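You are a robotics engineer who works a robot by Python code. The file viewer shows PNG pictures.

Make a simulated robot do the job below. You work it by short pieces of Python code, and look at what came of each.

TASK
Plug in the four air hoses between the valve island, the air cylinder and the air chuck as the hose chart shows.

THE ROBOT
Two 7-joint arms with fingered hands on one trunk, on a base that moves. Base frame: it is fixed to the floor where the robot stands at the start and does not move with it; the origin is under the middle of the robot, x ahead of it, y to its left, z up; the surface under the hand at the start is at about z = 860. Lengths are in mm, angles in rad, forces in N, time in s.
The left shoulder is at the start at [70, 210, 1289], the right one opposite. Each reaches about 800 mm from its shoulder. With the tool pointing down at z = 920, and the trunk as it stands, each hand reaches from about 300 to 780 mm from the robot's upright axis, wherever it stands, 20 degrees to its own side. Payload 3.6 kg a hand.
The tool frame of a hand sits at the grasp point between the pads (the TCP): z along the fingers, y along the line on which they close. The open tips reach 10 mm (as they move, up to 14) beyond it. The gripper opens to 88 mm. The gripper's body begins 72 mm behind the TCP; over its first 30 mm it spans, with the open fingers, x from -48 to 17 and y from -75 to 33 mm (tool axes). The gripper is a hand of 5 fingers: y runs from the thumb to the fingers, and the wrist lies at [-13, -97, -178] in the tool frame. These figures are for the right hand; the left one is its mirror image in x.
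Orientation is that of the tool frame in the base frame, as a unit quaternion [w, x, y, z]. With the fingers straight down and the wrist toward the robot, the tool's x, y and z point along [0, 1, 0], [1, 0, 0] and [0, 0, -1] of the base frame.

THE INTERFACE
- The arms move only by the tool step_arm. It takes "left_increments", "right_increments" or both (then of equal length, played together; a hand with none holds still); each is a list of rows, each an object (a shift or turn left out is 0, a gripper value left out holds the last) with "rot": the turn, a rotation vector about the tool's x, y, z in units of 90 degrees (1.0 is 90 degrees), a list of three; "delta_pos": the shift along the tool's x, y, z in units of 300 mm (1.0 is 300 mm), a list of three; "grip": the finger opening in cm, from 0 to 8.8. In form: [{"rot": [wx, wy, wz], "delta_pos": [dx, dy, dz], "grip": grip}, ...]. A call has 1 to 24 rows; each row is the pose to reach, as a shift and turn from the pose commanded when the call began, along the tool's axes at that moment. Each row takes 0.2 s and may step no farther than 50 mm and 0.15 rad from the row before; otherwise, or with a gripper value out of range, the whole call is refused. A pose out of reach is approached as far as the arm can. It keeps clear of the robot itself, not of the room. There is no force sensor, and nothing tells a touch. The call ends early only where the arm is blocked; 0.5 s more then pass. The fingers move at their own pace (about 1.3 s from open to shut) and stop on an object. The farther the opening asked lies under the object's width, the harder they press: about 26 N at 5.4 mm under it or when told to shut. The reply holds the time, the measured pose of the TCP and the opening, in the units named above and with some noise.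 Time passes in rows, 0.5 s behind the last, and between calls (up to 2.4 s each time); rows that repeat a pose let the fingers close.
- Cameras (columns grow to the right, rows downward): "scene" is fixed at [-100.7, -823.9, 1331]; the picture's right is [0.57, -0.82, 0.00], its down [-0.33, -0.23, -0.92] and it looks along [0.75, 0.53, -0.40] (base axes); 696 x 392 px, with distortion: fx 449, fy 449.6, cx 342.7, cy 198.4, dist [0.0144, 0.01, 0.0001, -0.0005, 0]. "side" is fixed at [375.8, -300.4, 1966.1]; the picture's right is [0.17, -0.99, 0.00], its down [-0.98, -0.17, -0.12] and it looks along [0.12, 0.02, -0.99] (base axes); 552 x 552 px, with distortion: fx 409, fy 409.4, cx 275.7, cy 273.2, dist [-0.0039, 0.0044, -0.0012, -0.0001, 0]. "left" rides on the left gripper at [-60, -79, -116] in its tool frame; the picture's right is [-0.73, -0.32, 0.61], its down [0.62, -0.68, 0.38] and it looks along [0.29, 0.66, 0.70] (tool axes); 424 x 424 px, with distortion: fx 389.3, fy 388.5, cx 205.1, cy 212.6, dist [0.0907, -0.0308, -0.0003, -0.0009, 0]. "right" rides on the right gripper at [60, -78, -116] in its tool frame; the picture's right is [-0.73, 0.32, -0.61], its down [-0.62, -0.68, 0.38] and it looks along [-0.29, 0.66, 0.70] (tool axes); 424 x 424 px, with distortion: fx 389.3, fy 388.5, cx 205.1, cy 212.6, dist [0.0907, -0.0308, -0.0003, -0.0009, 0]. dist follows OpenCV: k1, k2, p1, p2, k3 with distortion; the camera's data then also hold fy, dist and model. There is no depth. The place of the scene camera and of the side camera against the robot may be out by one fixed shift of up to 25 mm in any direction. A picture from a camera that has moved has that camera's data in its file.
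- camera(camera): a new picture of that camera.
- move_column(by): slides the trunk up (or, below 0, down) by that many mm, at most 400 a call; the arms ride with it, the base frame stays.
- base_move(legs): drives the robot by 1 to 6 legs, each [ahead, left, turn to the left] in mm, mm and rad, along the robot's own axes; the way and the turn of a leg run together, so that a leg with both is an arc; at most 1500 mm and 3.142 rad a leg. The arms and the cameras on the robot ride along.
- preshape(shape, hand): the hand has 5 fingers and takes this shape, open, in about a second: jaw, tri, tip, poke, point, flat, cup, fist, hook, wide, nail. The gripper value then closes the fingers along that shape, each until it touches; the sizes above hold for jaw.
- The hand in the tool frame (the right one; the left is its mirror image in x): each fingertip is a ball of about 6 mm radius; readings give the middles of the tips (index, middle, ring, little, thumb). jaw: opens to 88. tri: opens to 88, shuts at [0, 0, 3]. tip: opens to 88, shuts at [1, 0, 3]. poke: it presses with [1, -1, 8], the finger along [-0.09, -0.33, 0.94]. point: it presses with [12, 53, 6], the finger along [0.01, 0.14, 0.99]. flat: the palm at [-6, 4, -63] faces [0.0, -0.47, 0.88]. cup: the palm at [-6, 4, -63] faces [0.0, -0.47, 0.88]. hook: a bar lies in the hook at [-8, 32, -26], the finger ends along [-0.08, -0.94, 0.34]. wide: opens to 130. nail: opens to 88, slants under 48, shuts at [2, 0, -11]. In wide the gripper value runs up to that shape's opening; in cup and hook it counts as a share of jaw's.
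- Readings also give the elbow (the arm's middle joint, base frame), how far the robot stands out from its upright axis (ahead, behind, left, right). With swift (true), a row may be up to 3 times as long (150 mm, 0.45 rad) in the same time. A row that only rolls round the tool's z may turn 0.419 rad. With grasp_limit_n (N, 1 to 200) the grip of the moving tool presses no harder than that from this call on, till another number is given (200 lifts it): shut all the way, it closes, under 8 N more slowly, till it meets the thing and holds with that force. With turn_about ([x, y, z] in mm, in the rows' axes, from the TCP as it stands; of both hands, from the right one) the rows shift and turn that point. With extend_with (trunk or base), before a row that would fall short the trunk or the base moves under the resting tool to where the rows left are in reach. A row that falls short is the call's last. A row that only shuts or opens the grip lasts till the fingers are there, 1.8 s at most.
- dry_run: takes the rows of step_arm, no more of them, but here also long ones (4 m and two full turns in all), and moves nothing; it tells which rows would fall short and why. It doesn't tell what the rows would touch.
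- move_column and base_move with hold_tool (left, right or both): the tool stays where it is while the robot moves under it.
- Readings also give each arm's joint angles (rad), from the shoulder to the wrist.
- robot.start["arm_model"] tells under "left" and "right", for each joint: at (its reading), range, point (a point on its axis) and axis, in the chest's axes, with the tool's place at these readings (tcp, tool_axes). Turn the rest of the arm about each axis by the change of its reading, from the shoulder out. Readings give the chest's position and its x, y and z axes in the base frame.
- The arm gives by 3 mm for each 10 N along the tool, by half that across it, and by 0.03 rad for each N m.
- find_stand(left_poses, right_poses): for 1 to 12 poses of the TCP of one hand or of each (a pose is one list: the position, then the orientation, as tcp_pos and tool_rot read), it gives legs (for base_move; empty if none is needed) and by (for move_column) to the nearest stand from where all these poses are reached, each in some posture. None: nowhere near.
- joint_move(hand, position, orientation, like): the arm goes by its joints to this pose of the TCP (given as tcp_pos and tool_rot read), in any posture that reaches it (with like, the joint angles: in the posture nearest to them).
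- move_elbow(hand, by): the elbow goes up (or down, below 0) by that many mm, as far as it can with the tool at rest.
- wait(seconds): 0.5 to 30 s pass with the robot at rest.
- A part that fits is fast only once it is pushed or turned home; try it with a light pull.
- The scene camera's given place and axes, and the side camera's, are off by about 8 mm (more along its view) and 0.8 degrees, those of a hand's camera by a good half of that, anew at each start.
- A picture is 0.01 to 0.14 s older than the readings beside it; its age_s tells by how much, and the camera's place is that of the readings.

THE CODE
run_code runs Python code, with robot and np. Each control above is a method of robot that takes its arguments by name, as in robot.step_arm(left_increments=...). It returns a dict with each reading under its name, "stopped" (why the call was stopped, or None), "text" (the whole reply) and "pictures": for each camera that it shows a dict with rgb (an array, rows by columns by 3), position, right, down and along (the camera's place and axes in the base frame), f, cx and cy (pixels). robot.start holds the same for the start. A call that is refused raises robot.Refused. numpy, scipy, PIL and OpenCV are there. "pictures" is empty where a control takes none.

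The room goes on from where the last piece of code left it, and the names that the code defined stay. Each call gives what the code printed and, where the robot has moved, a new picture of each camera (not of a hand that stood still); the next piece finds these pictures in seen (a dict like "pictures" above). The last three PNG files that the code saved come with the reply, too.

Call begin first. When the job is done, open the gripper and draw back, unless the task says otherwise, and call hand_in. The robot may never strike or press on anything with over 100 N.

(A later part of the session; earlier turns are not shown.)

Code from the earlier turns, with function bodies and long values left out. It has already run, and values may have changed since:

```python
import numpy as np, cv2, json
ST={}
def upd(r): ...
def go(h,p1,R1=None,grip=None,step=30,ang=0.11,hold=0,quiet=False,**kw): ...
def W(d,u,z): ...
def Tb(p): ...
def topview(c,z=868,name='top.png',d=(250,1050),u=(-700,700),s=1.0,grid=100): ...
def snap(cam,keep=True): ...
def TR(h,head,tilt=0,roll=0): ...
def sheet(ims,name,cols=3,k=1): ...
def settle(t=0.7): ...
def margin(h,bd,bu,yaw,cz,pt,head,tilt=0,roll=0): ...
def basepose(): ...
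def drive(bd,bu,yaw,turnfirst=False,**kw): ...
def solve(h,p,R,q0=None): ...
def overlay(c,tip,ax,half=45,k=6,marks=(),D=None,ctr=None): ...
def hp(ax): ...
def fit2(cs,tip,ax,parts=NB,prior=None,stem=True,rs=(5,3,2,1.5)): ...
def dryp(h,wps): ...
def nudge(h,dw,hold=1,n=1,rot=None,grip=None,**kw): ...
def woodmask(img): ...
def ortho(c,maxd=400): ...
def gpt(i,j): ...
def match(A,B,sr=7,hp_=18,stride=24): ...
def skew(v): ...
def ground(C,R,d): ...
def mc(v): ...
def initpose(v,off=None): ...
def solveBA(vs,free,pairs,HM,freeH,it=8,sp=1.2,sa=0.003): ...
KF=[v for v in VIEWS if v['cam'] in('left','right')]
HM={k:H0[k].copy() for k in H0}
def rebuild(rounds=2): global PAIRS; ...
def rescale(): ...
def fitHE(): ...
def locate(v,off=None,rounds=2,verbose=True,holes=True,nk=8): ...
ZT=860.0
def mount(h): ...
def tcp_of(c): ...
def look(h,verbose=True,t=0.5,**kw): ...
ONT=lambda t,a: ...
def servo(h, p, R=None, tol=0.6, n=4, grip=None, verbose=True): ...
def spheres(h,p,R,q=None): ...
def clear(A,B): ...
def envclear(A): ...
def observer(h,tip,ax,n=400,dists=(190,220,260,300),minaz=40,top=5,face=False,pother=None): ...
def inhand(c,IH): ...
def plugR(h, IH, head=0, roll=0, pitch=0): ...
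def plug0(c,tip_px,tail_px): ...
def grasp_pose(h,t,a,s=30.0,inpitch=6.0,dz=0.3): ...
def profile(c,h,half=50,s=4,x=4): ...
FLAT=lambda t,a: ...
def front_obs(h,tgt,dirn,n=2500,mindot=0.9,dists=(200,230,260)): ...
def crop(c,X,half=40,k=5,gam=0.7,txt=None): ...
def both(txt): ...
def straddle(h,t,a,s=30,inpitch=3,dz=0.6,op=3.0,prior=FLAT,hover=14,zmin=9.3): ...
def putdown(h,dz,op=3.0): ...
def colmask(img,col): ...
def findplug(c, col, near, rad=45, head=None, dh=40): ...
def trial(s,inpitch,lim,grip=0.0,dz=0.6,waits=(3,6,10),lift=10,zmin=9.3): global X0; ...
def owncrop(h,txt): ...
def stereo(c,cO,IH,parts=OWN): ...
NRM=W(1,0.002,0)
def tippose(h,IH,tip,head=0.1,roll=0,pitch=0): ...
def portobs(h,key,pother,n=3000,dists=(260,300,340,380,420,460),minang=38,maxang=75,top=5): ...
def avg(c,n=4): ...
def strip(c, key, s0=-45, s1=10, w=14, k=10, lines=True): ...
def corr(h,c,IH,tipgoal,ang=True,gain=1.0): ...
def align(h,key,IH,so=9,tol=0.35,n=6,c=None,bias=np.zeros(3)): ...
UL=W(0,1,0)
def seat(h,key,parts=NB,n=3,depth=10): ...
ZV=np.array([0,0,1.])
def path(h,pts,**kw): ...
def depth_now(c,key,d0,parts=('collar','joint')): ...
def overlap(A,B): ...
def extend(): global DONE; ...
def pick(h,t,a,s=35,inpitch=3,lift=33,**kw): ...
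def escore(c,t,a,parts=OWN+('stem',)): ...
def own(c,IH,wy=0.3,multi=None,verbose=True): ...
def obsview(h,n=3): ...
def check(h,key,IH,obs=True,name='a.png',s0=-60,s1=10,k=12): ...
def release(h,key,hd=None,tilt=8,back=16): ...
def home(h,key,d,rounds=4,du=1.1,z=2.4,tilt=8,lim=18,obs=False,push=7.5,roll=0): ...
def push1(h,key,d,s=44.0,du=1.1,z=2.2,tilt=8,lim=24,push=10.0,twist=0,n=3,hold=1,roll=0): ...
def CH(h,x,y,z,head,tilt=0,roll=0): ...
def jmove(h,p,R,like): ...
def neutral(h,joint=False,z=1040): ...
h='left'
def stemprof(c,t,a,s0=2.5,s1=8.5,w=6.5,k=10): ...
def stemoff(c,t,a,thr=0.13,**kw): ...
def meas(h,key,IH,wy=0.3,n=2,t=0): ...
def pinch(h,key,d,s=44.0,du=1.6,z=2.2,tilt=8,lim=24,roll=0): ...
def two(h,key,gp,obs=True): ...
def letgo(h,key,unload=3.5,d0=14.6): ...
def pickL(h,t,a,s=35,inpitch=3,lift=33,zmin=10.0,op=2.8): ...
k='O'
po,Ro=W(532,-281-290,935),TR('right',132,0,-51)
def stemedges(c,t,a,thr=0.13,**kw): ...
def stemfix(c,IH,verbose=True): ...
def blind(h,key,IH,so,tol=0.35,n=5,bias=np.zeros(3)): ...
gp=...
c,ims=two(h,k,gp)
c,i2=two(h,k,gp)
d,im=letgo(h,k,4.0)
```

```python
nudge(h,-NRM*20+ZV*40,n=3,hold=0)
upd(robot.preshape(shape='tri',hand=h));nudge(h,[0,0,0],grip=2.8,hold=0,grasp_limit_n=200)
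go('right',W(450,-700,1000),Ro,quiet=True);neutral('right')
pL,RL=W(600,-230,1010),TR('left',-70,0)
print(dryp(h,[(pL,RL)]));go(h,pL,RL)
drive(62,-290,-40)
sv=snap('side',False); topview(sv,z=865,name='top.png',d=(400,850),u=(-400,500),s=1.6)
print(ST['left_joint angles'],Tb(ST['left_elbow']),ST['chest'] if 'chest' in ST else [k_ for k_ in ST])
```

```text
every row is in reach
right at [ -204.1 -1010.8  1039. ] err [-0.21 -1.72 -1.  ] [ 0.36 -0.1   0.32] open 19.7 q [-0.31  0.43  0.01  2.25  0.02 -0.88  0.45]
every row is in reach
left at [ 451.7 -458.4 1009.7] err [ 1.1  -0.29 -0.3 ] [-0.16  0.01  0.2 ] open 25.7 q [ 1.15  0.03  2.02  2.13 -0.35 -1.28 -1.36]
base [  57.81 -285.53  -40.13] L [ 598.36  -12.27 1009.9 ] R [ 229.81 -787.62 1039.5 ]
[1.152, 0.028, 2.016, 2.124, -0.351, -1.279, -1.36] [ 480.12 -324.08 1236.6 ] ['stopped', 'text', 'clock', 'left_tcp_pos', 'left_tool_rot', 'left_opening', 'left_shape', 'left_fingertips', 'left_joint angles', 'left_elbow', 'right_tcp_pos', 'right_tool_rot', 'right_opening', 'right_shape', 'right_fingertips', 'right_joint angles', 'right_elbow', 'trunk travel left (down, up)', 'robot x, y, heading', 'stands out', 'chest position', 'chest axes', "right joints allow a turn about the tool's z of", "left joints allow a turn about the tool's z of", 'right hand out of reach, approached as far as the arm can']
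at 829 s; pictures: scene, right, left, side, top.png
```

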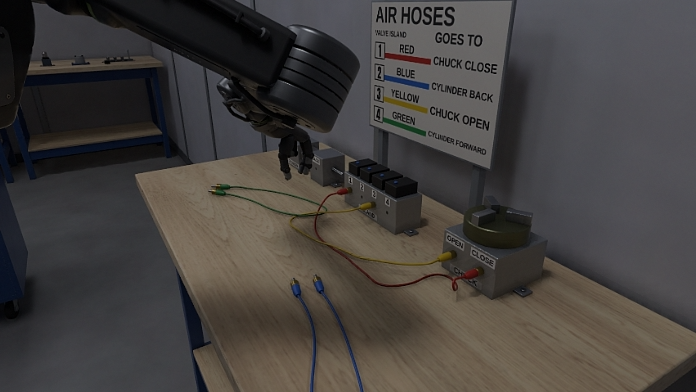

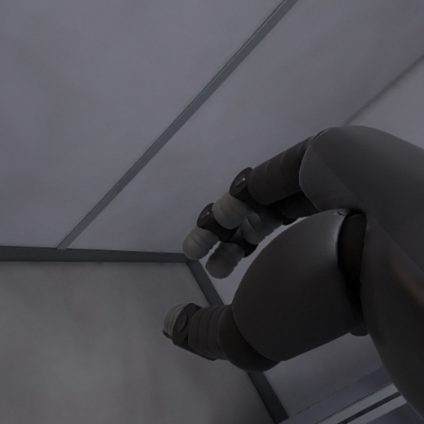

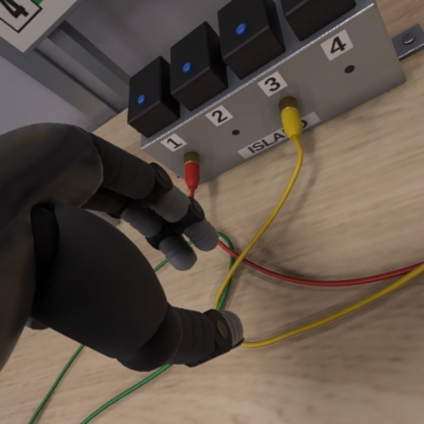

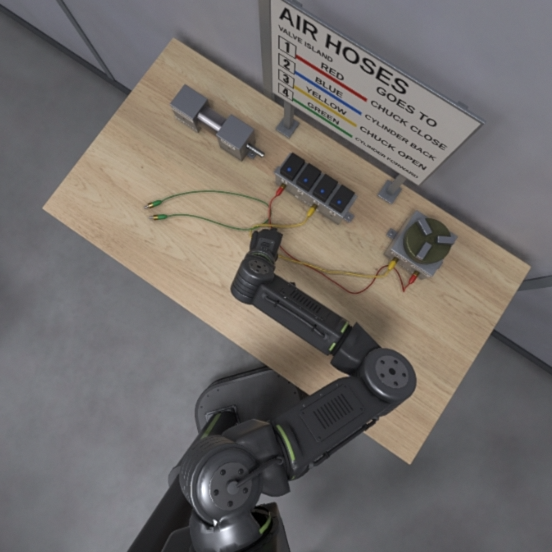

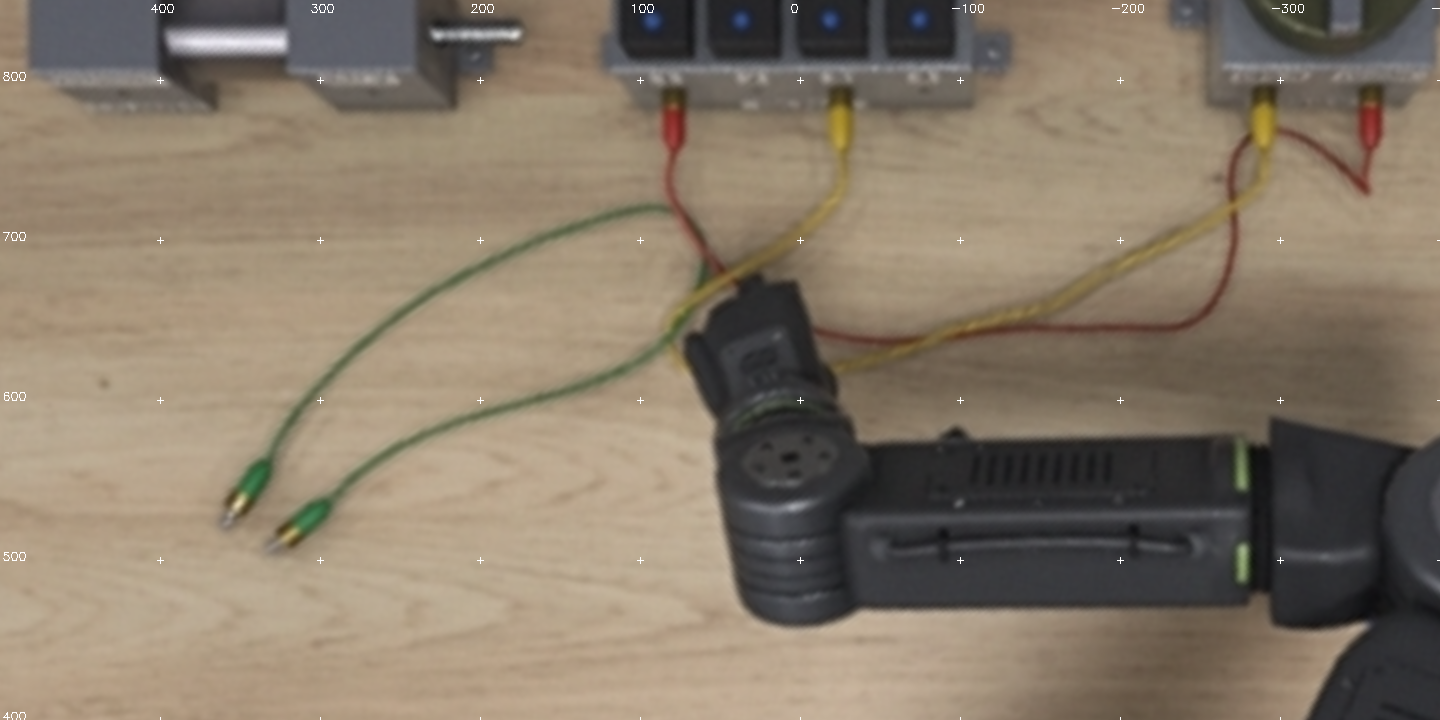

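```python
bp=basepose();cz=ST['chest position'][2];print(bp,cz)
for pt,hd in [((527,306,870),-51),((490,315,900),-10),((460,290,900),30),((465,210,870),55),((465,210,870),65),((465,210,870),75),((465,210,870),-105),((465,210,870),-115),((465,210,870),-125),((520,200,870),65),((520,200,870),-115)]:
    print(pt,hd,margin('left',*bp,cz,np.array(pt),hd,2))
wp=[(W(535,300,940),TR('left',-51,2)),(W(527,306,870),TR('left',-51,2)),(W(490,315,905),TR('left',-10,2)),(W(460,290,905),TR('left',30,2)),(W(470,210,900),TR('left',65,2)),(W(470,210,870),TR('left',65,2))]
print(dryp('left',wp))
```

```text
(np.float64(57.8144906421641), np.float64(-285.5338240415435), np.float64(-40.129639290756856)) 1372.1
(527, 306, 870) -51 (np.float64(0.8), array([-0.31,  1.32, -1.67,  0.84, -1.11, -0.5 , -1.94]))
(490, 315, 900) -10 (np.float64(0.45), array([ 0.08,  1.52, -1.99,  1.17,  0.07, -0.21, -2.55]))
(460, 290, 900) 30 (np.float64(0.43), array([ 0.37,  0.53,  2.12,  1.18, -1.06, -0.99,  0.9 ]))
(465, 210, 870) 55 None
(465, 210, 870) 65 None
(465, 210, 870) 75 None
(465, 210, 870) -105 (np.float64(0.41), array([-0.74,  0.37,  1.22,  1.05,  1.55, -1.  , -1.31]))
(465, 210, 870) -115 (np.float64(0.36), array([-0.79,  0.46,  1.12,  0.94,  1.72, -1.05, -1.52]))
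(465, 210, 870) -125 (np.float64(0.31), array([-0.72,  1.25, -1.18,  0.8 ,  1.21,  1.1 ,  0.6 ]))
(520, 200, 870) 65 None
(520, 200, 870) -115 (np.float64(0.45), array([-0.56,  1.32, -1.28,  0.85,  1.31,  0.96,  0.73]))
every row is in reach
at 829 s; pictures: scene, side
```

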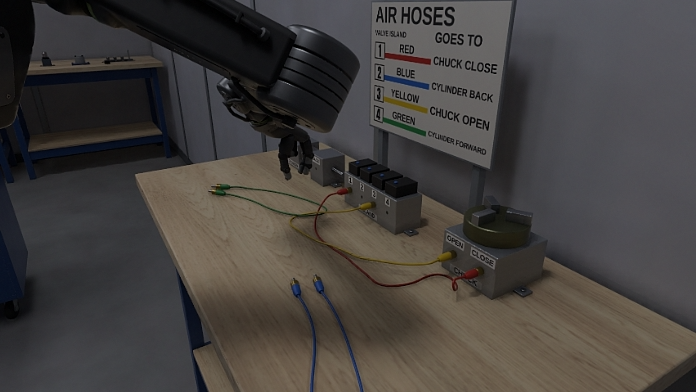

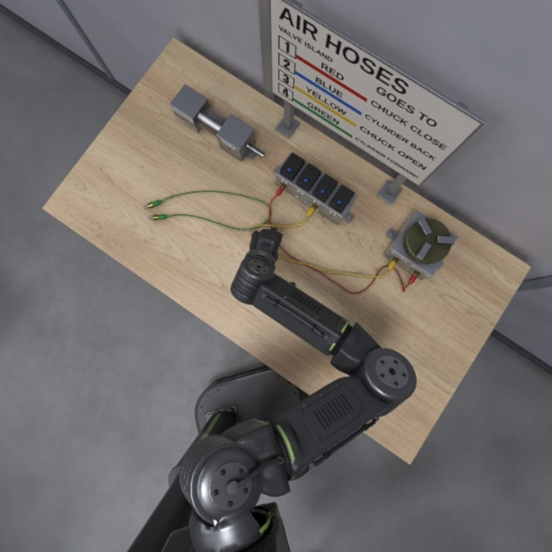

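```python
nv=[]
for p_,hd in [((560,200,990),-60),((545,290,950),-51),((530,300,915),-51)]:
    go(h,W(*p_),TR(h,hd,2),quiet=True);v,c=look(h);KF.append(v);nv.append(v)
print(ST['left_joint angles'],Tb(ST['left_elbow']))
extend();sheet(nv,'a.png',3)
```

```text
loc n 531 e 0.54 holes ['B', 'F'] 0.10 dC [-1.7   1.03 -0.84] dR [-0.04 -0.06  0.03]
loc n 993 e 0.46 holes ['F'] 0.03 dC [-1.01 -0.54 -0.53] dR [-0.05  0.02  0.03]
loc n 1022 e 0.47 holes [] 0.00 dC [-0.92 -0.54  0.75] dR [ 0.16 -0.15  0.02]
[0.393, 0.833, 2.552, 1.063, -0.297, -1.042, -1.216] [ 437.95  -21.74 1181.8 ]
9599 0.46 0.052 scale 1.0012 time 17 {'1': [778.13, 72.48, 901.95], '2': [778.19, 22.5, 901.99], '3': [778.25, -27.51, 902.02], '4': [778.47, -77.52, 901.94], 'B': [777.43, 252.27, 901.99], 'C': [778.96, -344.81, 902.02], 'F': [777.33, 402.09, 901.79], 'O': [778.81, -280.78, 902.0]}
at 836 s; pictures: scene, left, side, a.png
```

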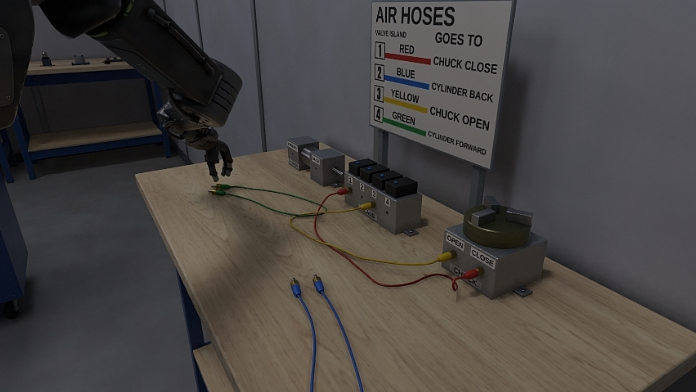

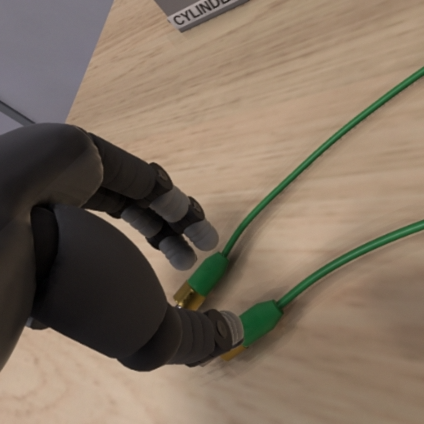

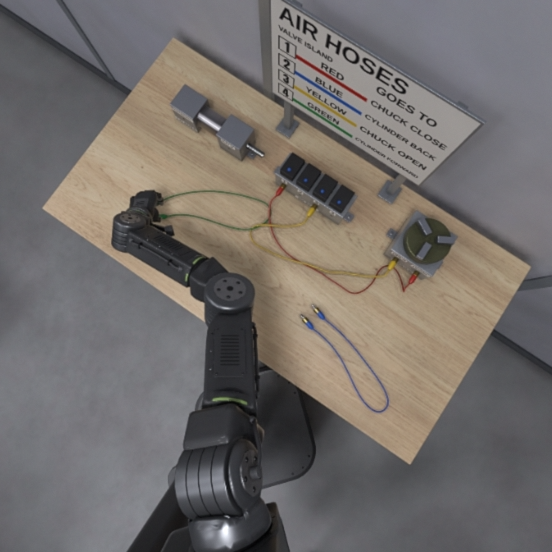

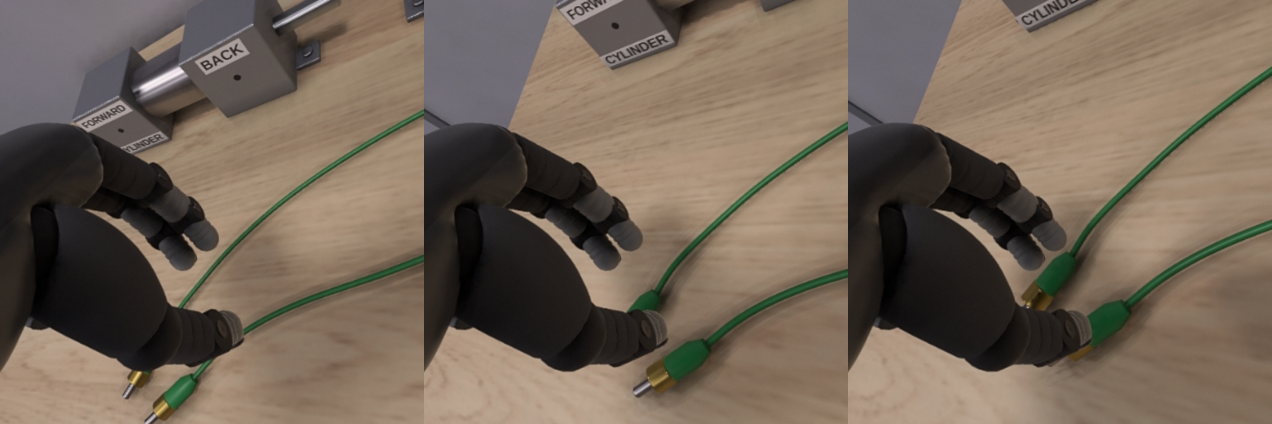

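```python
c0,c1,c2=[mc(v) for v in nv]
t,a=plug0(c1,(212,394),(284,344));G2=fit2([c1],t,a,prior=FLAT,stem=False);print(Tb(G2[0]),hp(G2[1]),G2[2])
def revstraddle(h,t,a,s=34,zmin=9.6):
    hd,pt=hp(a);R=TR(h,hd-180,1.0);g=t-a*s;g[2]=ZT+zmin
    v,c=servo(h,g+[0,0,16],R,tol=1.2,n=3,verbose=False)
    v,c=servo(h,g+[0,0,1.2],R,tol=0.7,n=1,verbose=False)
    v,c=servo(h,g,R,tol=0.7,n=1,verbose=False);pc,Rg=tcp_of(c);print('tcp err',Tb(pc-g))
    return dict(t=Rg.T@(t-pc),a=Rg.T@a),c
IH,c=revstraddle(h,G2[0],G2[1])
sheet([overlay(c1,G2[0],G2[1],50,5),overlay(c,G2[0],G2[1],83,3)],'a.png',2);print(IH)
```

```text
[502.32 331.8  867.82] (np.float64(129.6), np.float64(1.0)) 0.04960674249132914
tcp err [-0.28 -0.08  0.73]
{'t': array([33.91,  0.37,  2.02]), 'a': array([ 1.  ,  0.  , -0.03])}
at 844 s; pictures: scene, left, side, a.png
```

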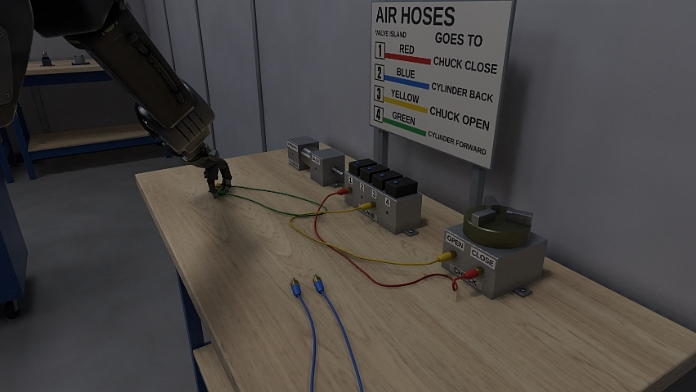

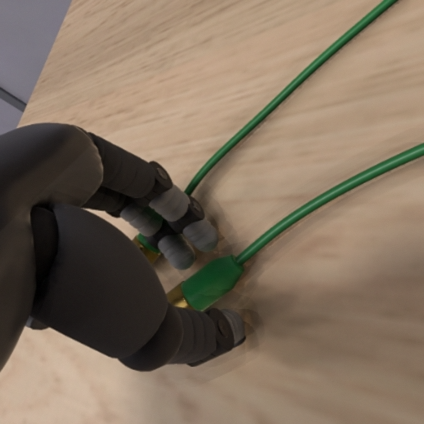

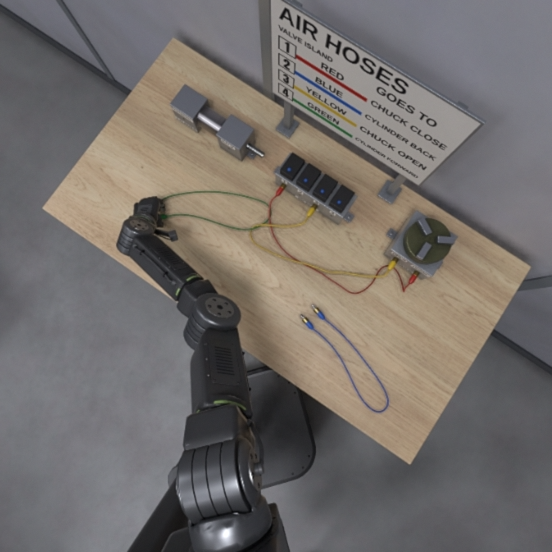

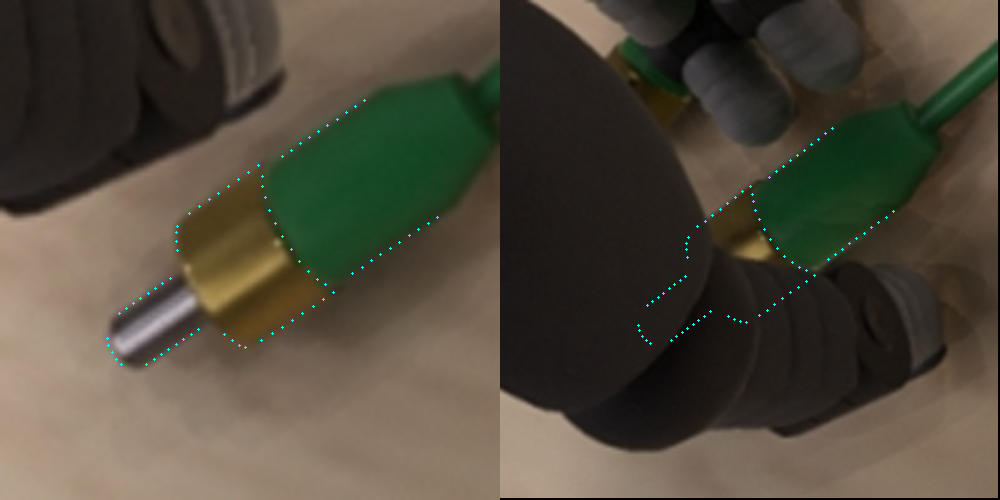

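```python
nudge(h,[0,0,0],grip=0.0,hold=4,grasp_limit_n=4);ims=[owncrop(h,'closed')]
nudge(h,[0,0,25],n=4,hold=1);ims.append(owncrop(h,'lifted'));sheet(ims,'a.png',2)
wp=[(W(492,322,893),TR(h,-15,2)),(W(455,305,893),TR(h,25,2)),(W(440,262,893),TR(h,62,2)),(W(452,190,890),TR(h,72,2)),(W(452,190,870),TR(h,72,2))]
print(dryp(h,wp));print(ST['left_joint angles'])
```

```text
closed 7.4 [[-7.1, 9.7, 3.3], [6.2, 11.3, 3.0], [-0.2, -12.4, 3.2]]
lifted 7.1 [[-7.1, 9.7, 3.3], [7.3, 9.9, 4.9], [-0.2, -12.4, 3.2]]
every row is in reach
[0.124, 0.646, 2.292, 0.97, 0.0, -0.993, -0.925]
at 847 s; pictures: scene, left, side, a.png
```

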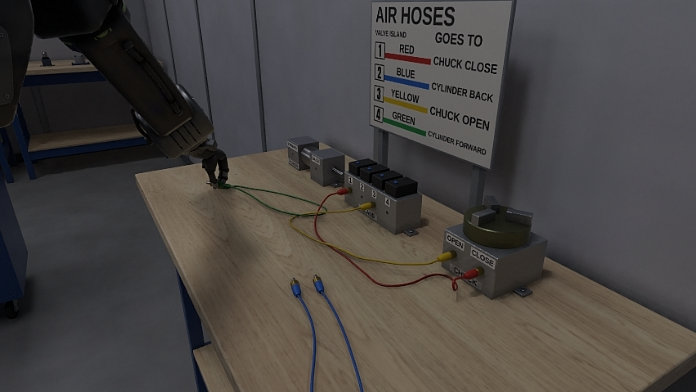

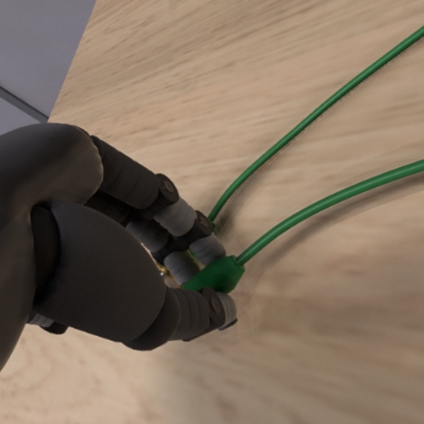

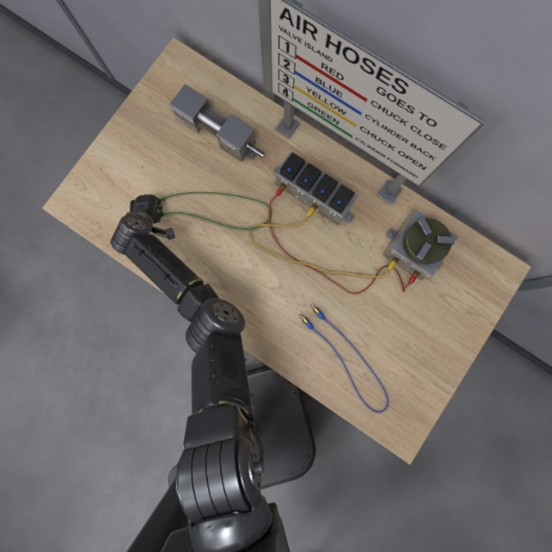

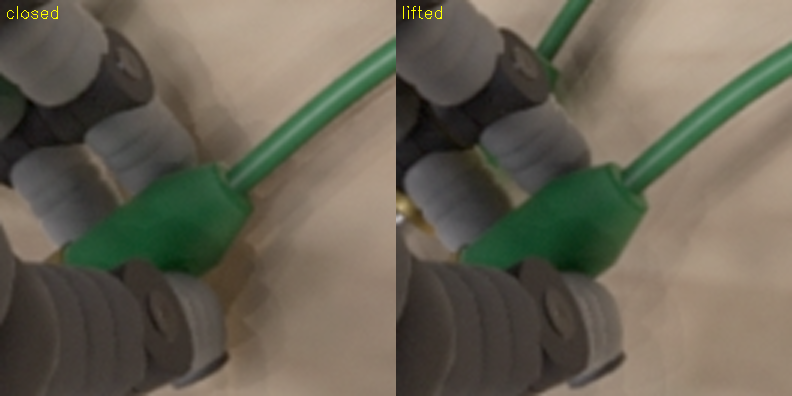

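```python
wp=[(W(495,320,888),TR(h,-15,2)),(W(462,305,886),TR(h,25,2)),(W(450,262,884),TR(h,62,2)),(W(465,190,882),TR(h,75,2))]
print(dryp(h,wp));ims=[]
for p_,R_ in wp:
    go(h,p_,R_,step=12,ang=0.08,quiet=True);ims.append(owncrop(h,'w'))
sheet(ims,'a.png',4);print(ST['left_joint angles'],Tb(ST['left_elbow']))
sv=snap('side',False); topview(sv,z=865,name='top.png',d=(350,850),u=(-200,500),s=1.6)
```

```text
every row is in reach
left at [586.1  86.  886.4] err [ 2.97  0.09 -1.6 ] [-0.14 -0.02 -0.02] open 6.7 q [ 0.18  0.58  2.21  1.04 -0.38 -0.79 -0.13]
w 6.7 [[-7.1, 9.7, 3.3], [7.3, 9.9, 4.9], [-0.2, -12.4, 3.2]]
w 5.6 [[-6.7, 9.3, 3.8], [7.3, 9.9, 4.9], [-0.2, -12.4, 3.2]]
w 6.3 [[-7.3, 10.0, 2.8], [7.3, 9.9, 4.9], [-0.2, -12.4, 3.2]]
w 6.3 [[-7.3, 10.0, 2.8], [7.3, 9.9, 4.9], [-0.2, -12.4, 3.2]]
[0.62, 0.564, 2.176, 1.11, -1.527, -1.3, 1.754] [ 467.17 -116.01 1164.6 ]
at 856 s; pictures: scene, left, side, a.png, top.png
```

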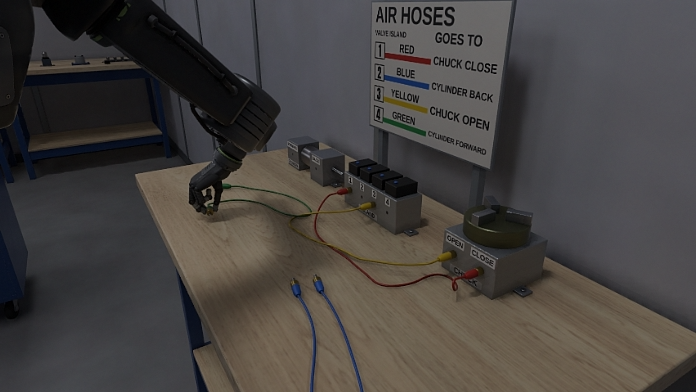

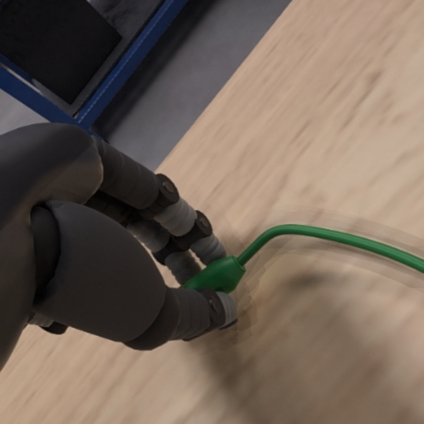

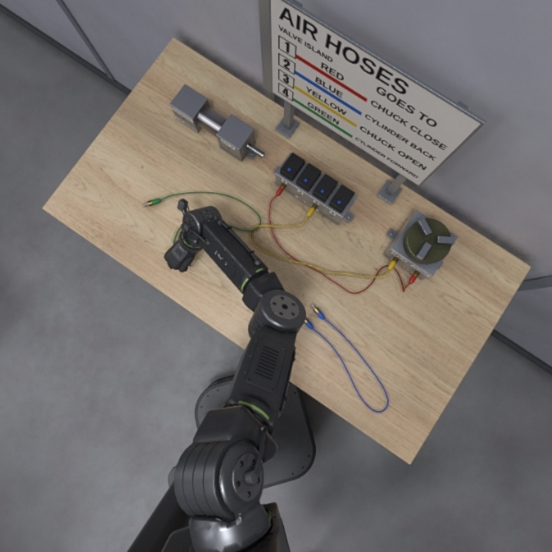

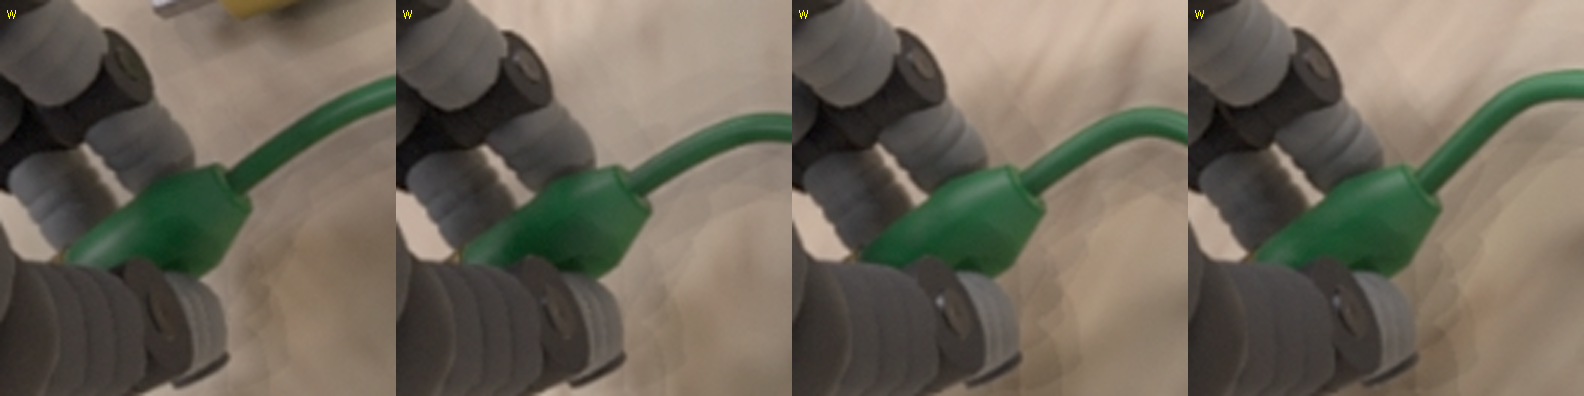

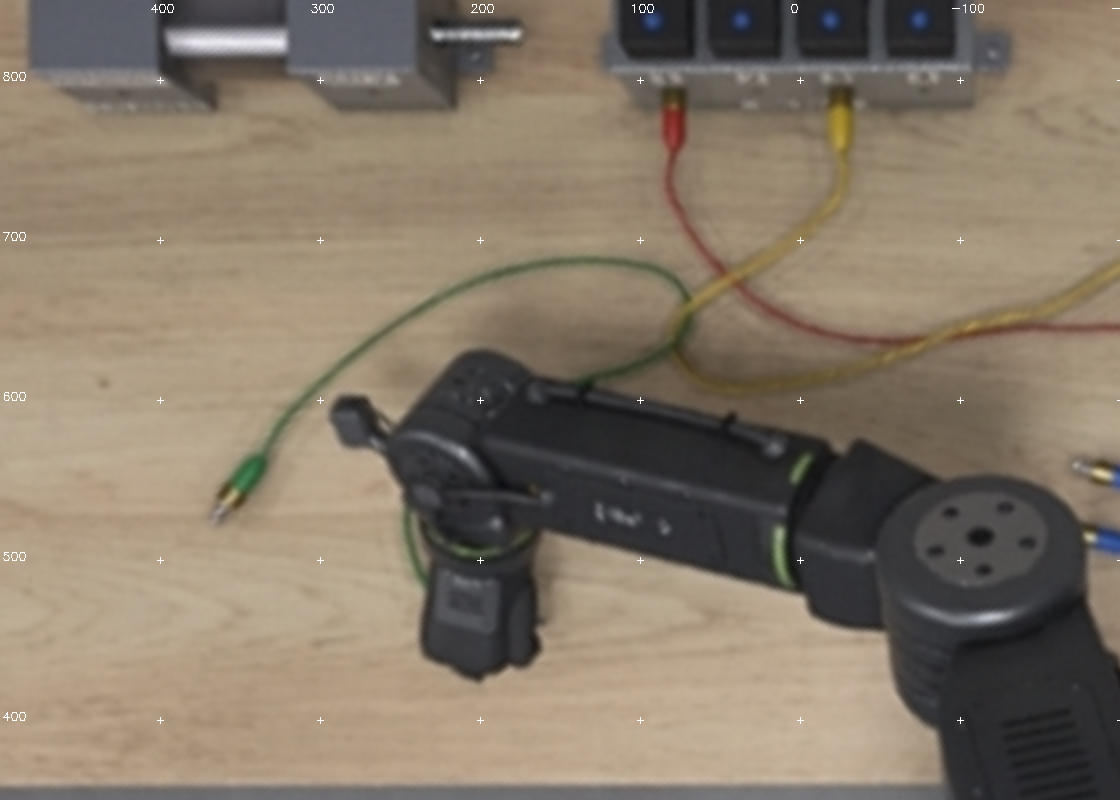

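```python
p_,R_=W(475,140,880),TR(h,78,1.5)
r_=dryp(h,[(p_,R_),(p_-ZV*12,R_)]);print(r_)
if r_.startswith('every'):go(h,p_,R_,step=12,ang=0.08)
v,c=look(h);pc,Rg=tcp_of(c);print(Tb(pc))
nudge(h,[0,0,-(pc[2]-870.3)],n=3);nudge(h,[0,0,0],grip=2.8,hold=2);nudge(h,[0,0,45],n=3);settle(1.5)
go(h,W(500,185,950),TR(h,-10,2),quiet=True)
sv=snap('side',False); topview(sv,z=865,name='top.png',d=(350,850),u=(-200,500),s=1.6)
```

```text
every row is in reach
left at [490.3 -69.3 878.1] err [ 0.01  0.28 -1.9 ] [ 0.08  0.13 -0.01] open 6.3 q [ 0.76  0.49  2.2   1.21 -1.62 -1.28  1.82]
loc n 126 e 0.50 holes [] 0.00 dC [ 1.37 -1.81  0.25] dR [-0.09  0.24  0.02]
[475.22 138.66 878.66]
at 867 s; pictures: scene, left, side, top.png
```

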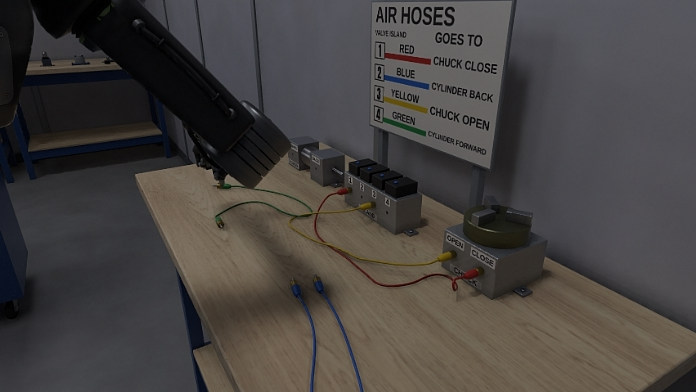

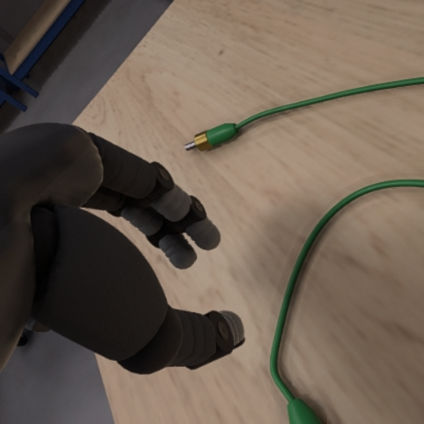

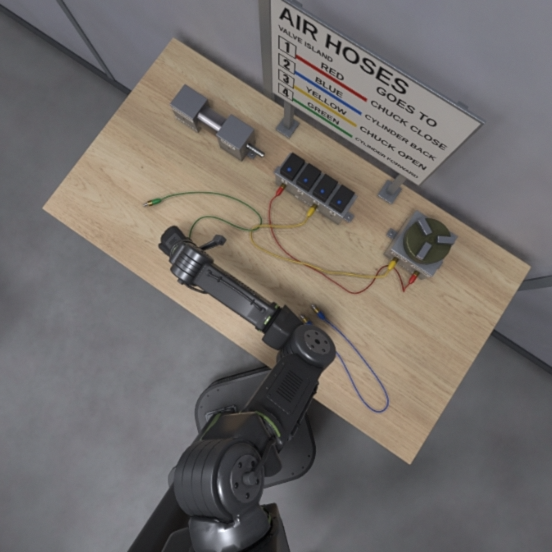

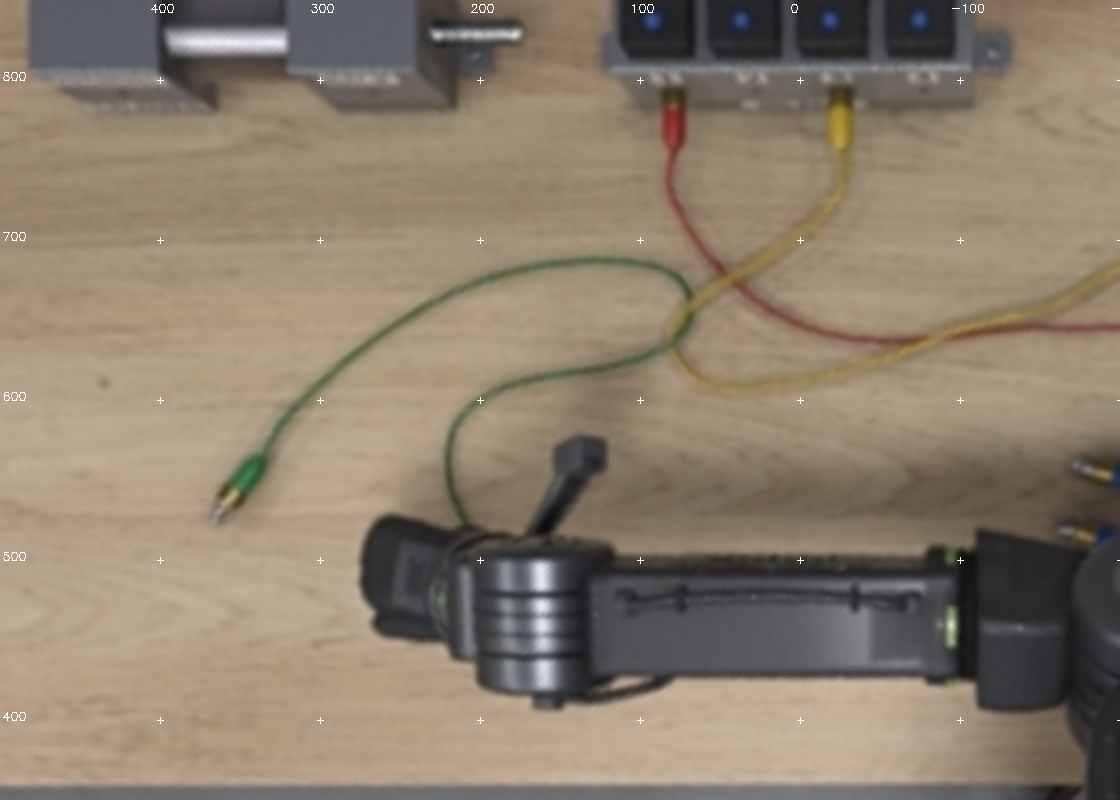

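```python
wp=[(W(480,170,950),TR(h,-60,2)),(W(478,165,930),TR(h,-100,2)),(W(476,142,870),TR(h,-103,2))]
print(ST['left_joint angles']);r_=dryp(h,wp);print(r_);nv=[]
go(h,*wp[0],quiet=True);v,c=look(h);KF.append(v);nv.append(v)
print(ST['left_joint angles'],Tb(ST['left_elbow']));print(dryp(h,wp[1:]))
print(solve(h,*wp[2]))
sheet(nv,'a.png',3)
```

```text
[0.665, 0.264, 2.08, 1.794, -0.536, -0.988, -0.202]
every row is in reach
loc n 661 e 0.50 holes ['F'] 0.09 dC [-0.37  0.55  0.91] dR [-0.05 -0.11 -0.08]
[0.11, 0.126, 1.963, 1.791, 0.314, -1.41, -0.735] [ 308.56 -135.   1070.2 ]
every row is in reach
(np.float64(0.46243314892110954), array([-0.45,  1.48, -1.47,  1.39,  1.81,  0.95,  0.33]))
at 870 s; pictures: scene, left, side, a.png
```

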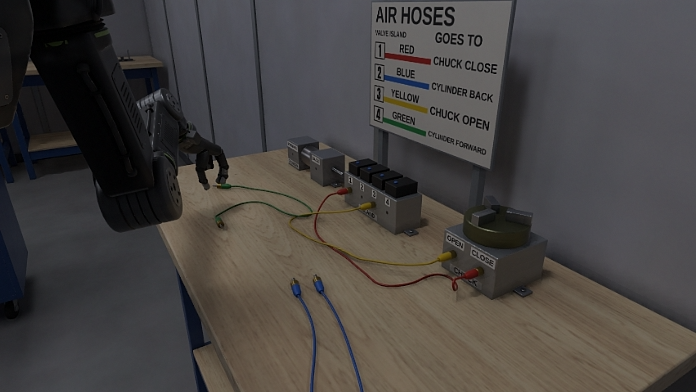

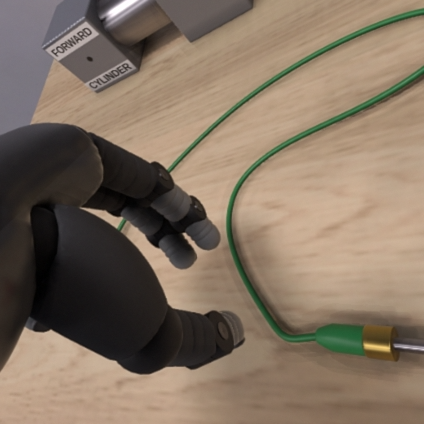

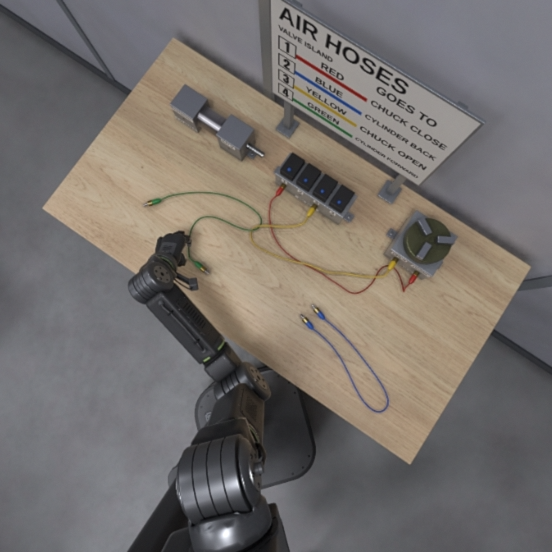

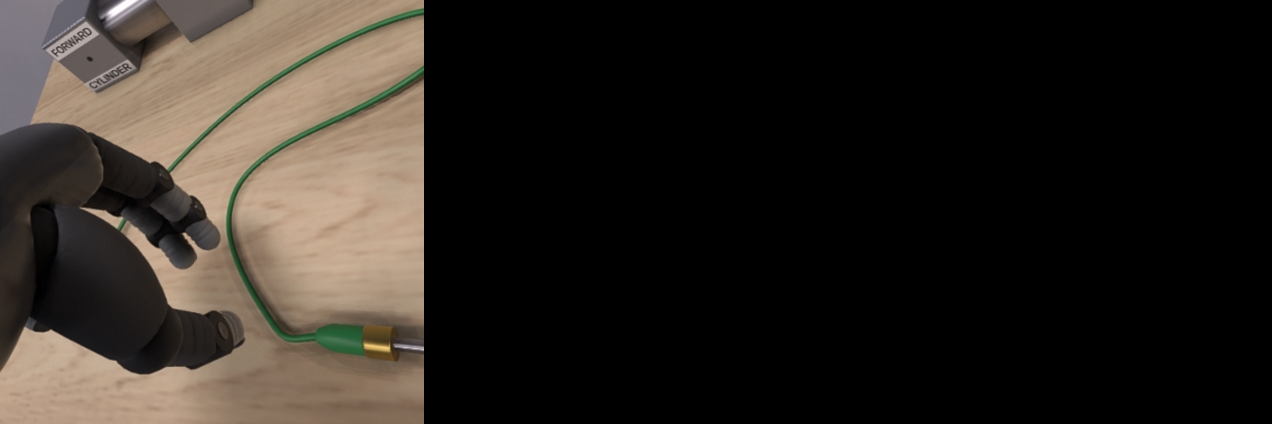

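```python
t,a=plug0(c,(430,349),(316,336));print(Tb(t),hp(a));hd=hp(a)[0]
go(h,t-a*55+[0,0,65],TR(h,hd,2));v,c=look(h);KF.append(v)
print(ST['left_joint angles'],Tb(ST['left_elbow']))
G2=findplug(c,'green',t-a*30,12,hd,16);im0=overlay(c,*G2,66,3)
extend()
sheet([im0],'a.png',1)
```

```text
[470.06 107.09 867.3 ] (np.float64(-95.9), np.float64(0.3))
left at [500.4 -50.4 931. ] err [ 0.44 -0.37 -0.97] [-0.2   0.26 -0.11] open 27.9 q [-0.35  0.14  1.68  1.55  0.9  -1.41 -1.02]
loc n 578 e 0.58 holes [] 0.00 dC [-0.37  0.55  0.9 ] dR [-0.01 -0.14 -0.05]
[-0.349, 0.143, 1.676, 1.552, 0.902, -1.412, -1.019] [ 215.13  -48.12 1096.5 ]
found 28.3 [470.71 106.   867.85] (np.float64(-95.4), np.float64(1.1)) e 0.05
10317 0.47 0.054 scale 1.0015 time 8 {'1': [778.12, 72.47, 901.94], '2': [778.18, 22.49, 901.99], '3': [778.24, -27.52, 902.02], '4': [778.46, -77.53, 901.94], 'B': [777.44, 252.3, 901.99], 'C': [778.97, -344.83, 902.02], 'F': [777.33, 402.13, 901.8], 'O': [778.82, -280.79, 902.0]}
at 873 s; pictures: scene, left, side, a.png
```

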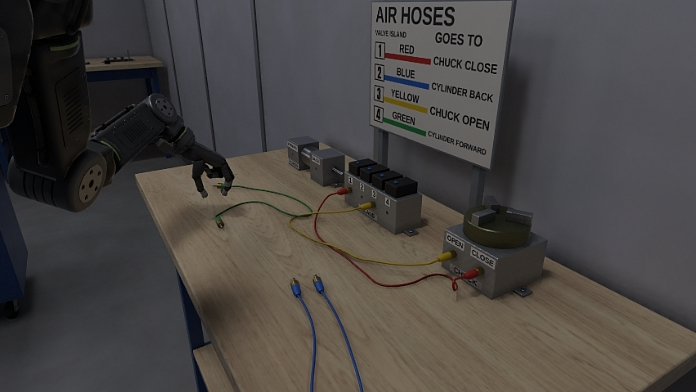

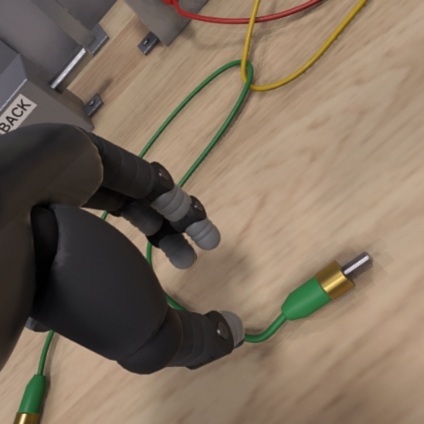

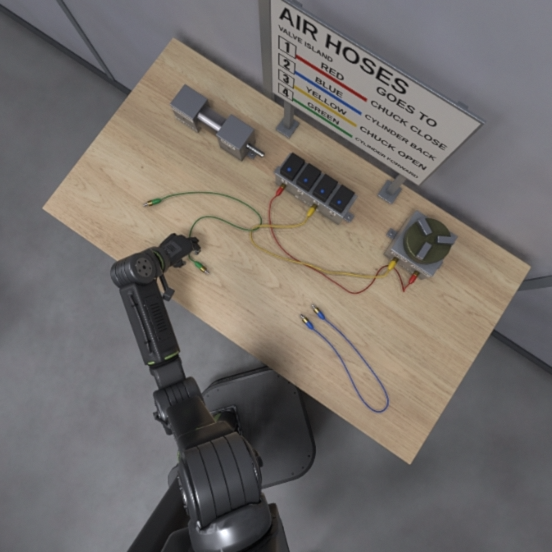

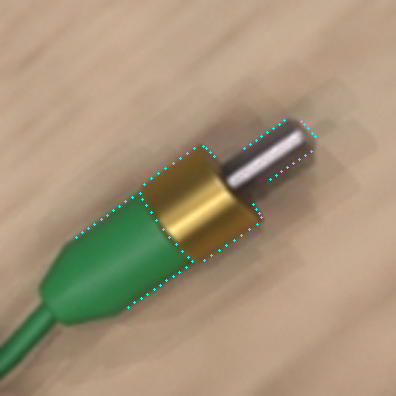

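```python
upd(robot.move_elbow(hand='left',by=50));print(ST['left_joint angles'],Tb(ST['left_elbow']))
g,R=grasp_pose(h,G2[0],G2[1],35,3,1.0);pi=HM['4']-NRM*90
r_=dryp(h,[(g,R),(W(490,40,905),TR(h,-75,3)),(W(580,-50,910),TR(h,-35,3)),(pi,TR(h,10,3)),(pi+NRM*65,TR(h,10,3))]);print(r_)
out=pickL(h,G2[0],G2[1],inpitch=2.5,zmin=9.4)
if out:IH,ims=out;sheet(ims,'a.png',3)
```

```text
[-0.717, 0.169, 1.339, 1.555, 1.211, -1.08, -0.819] [ 154.2    10.82 1143.4 ]
every row is in reach
left at [487.2 -66.8 894.8] err [-2.56  1.5  -0.6 ] [0.29 0.14 0.15] open 27.9 q [-0.67  0.12  1.29  1.52  1.2  -1.02 -0.86]
hover: plug [470.73 105.94 867.93] (np.float64(-95.5), np.float64(1.2)) e 0.06 moved 0.1
down: tcp [474.66 140.92 870.43] err [-0.57 -0.04 -1.03] plug in hand [-34.96  -0.3    4.67] [-1.    0.01  0.04] e 0.07
closed 9.8 [[-7.4, 9.0, 4.1], [6.6, 10.8, 3.3], [0.6, -13.2, 3.2]]
own [-35.84  -1.15   4.2 ] [-0.999, -0.027, 0.036] grip pt [ 0.  -0.2  2.9] score 0.83
  stem off -0.04 [-3.14, 3.05]
opening 9.0
at 887 s; pictures: scene, left, side, a.png
```

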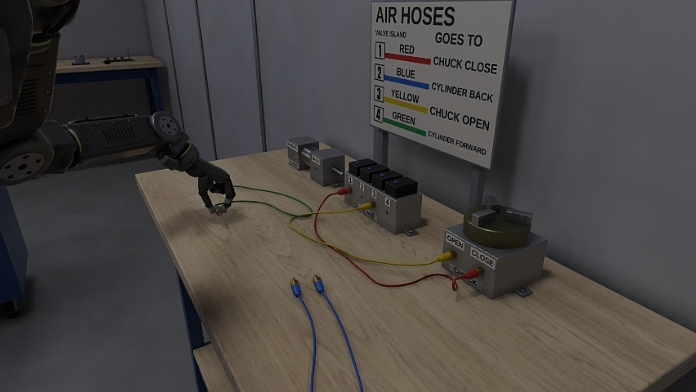

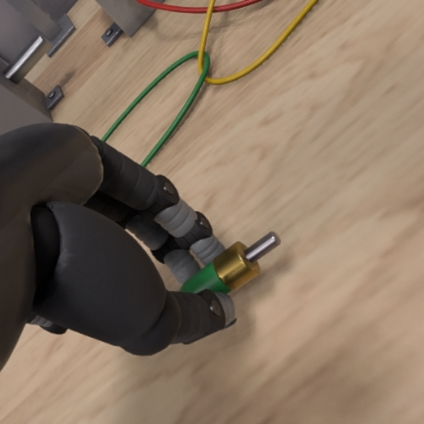

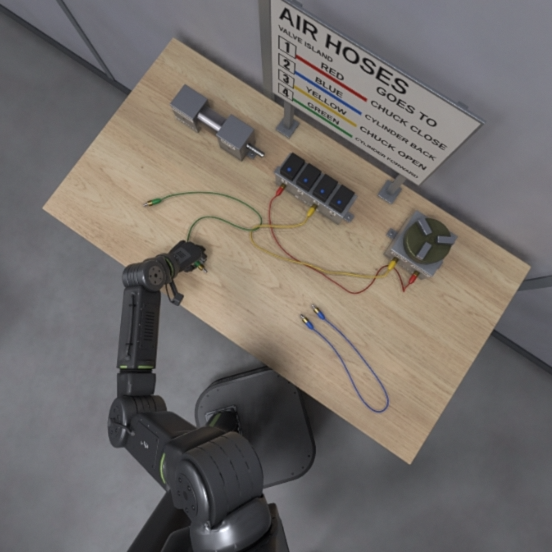

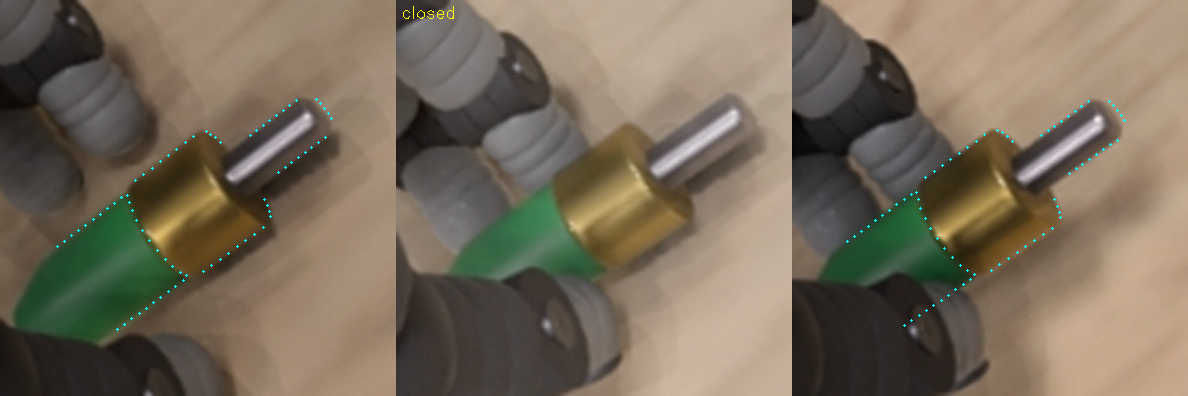

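```python
k='4'
wp=[(W(480,30,905),plugR(h,IH,-90)),(W(510,-100,912),plugR(h,IH,-75)),(W(570,-145,915),plugR(h,IH,-45)),(W(635,-110,915),plugR(h,IH,-15)),tippose(h,IH,HM[k]-NRM*55)]
print(dryp(h,wp+[(wp[-1][0]+NRM*65,wp[-1][1])]));ims=[];tv=[]
for i,(p_,R_) in enumerate(wp[:3]):
    go(h,p_,R_,step=12,ang=0.08,quiet=True);ims.append(owncrop(h,'w'));print(ST['left_joint angles'],Tb(ST['left_elbow']))
    if i:tv.append(topview(snap('side',False),z=865,name=None,d=(420,820),u=(-350,450)))
sheet(ims,'a.png',3);sheet(tv,'top.png',2)
```

```text
every row is in reach
w 11.5 [[-7.4, 9.0, 4.1], [6.6, 10.8, 3.3], [0.4, -13.9, 1.4]]
[-0.665, -0.079, 1.07, 1.929, 0.792, -0.916, -0.365] [ 110.82  -56.53 1119.5 ]
w 11.9 [[-7.4, 9.0, 4.1], [6.6, 10.8, 3.3], [0.4, -13.9, 1.4]]
[-0.548, -0.169, 0.695, 2.159, 0.024, -1.011, 0.387] [ 118.07 -106.2  1100.4 ]
left at [ 461.7 -367.9  912.8] err [ 3.15  0.42 -2.2 ] [0.09 0.13 0.07] open 11.2 q [-0.27 -0.03  0.49  2.   -0.45 -1.39  1.06]
w 11.2 [[-7.0, 10.7, 3.0], [8.2, 10.7, 3.3], [-0.5, -12.2, 2.7]]
[-0.265, -0.031, 0.487, 1.995, -0.445, -1.393, 1.063] [ 208.34 -135.72 1070.2 ]
at 895 s; pictures: scene, left, side, a.png, top.png
```

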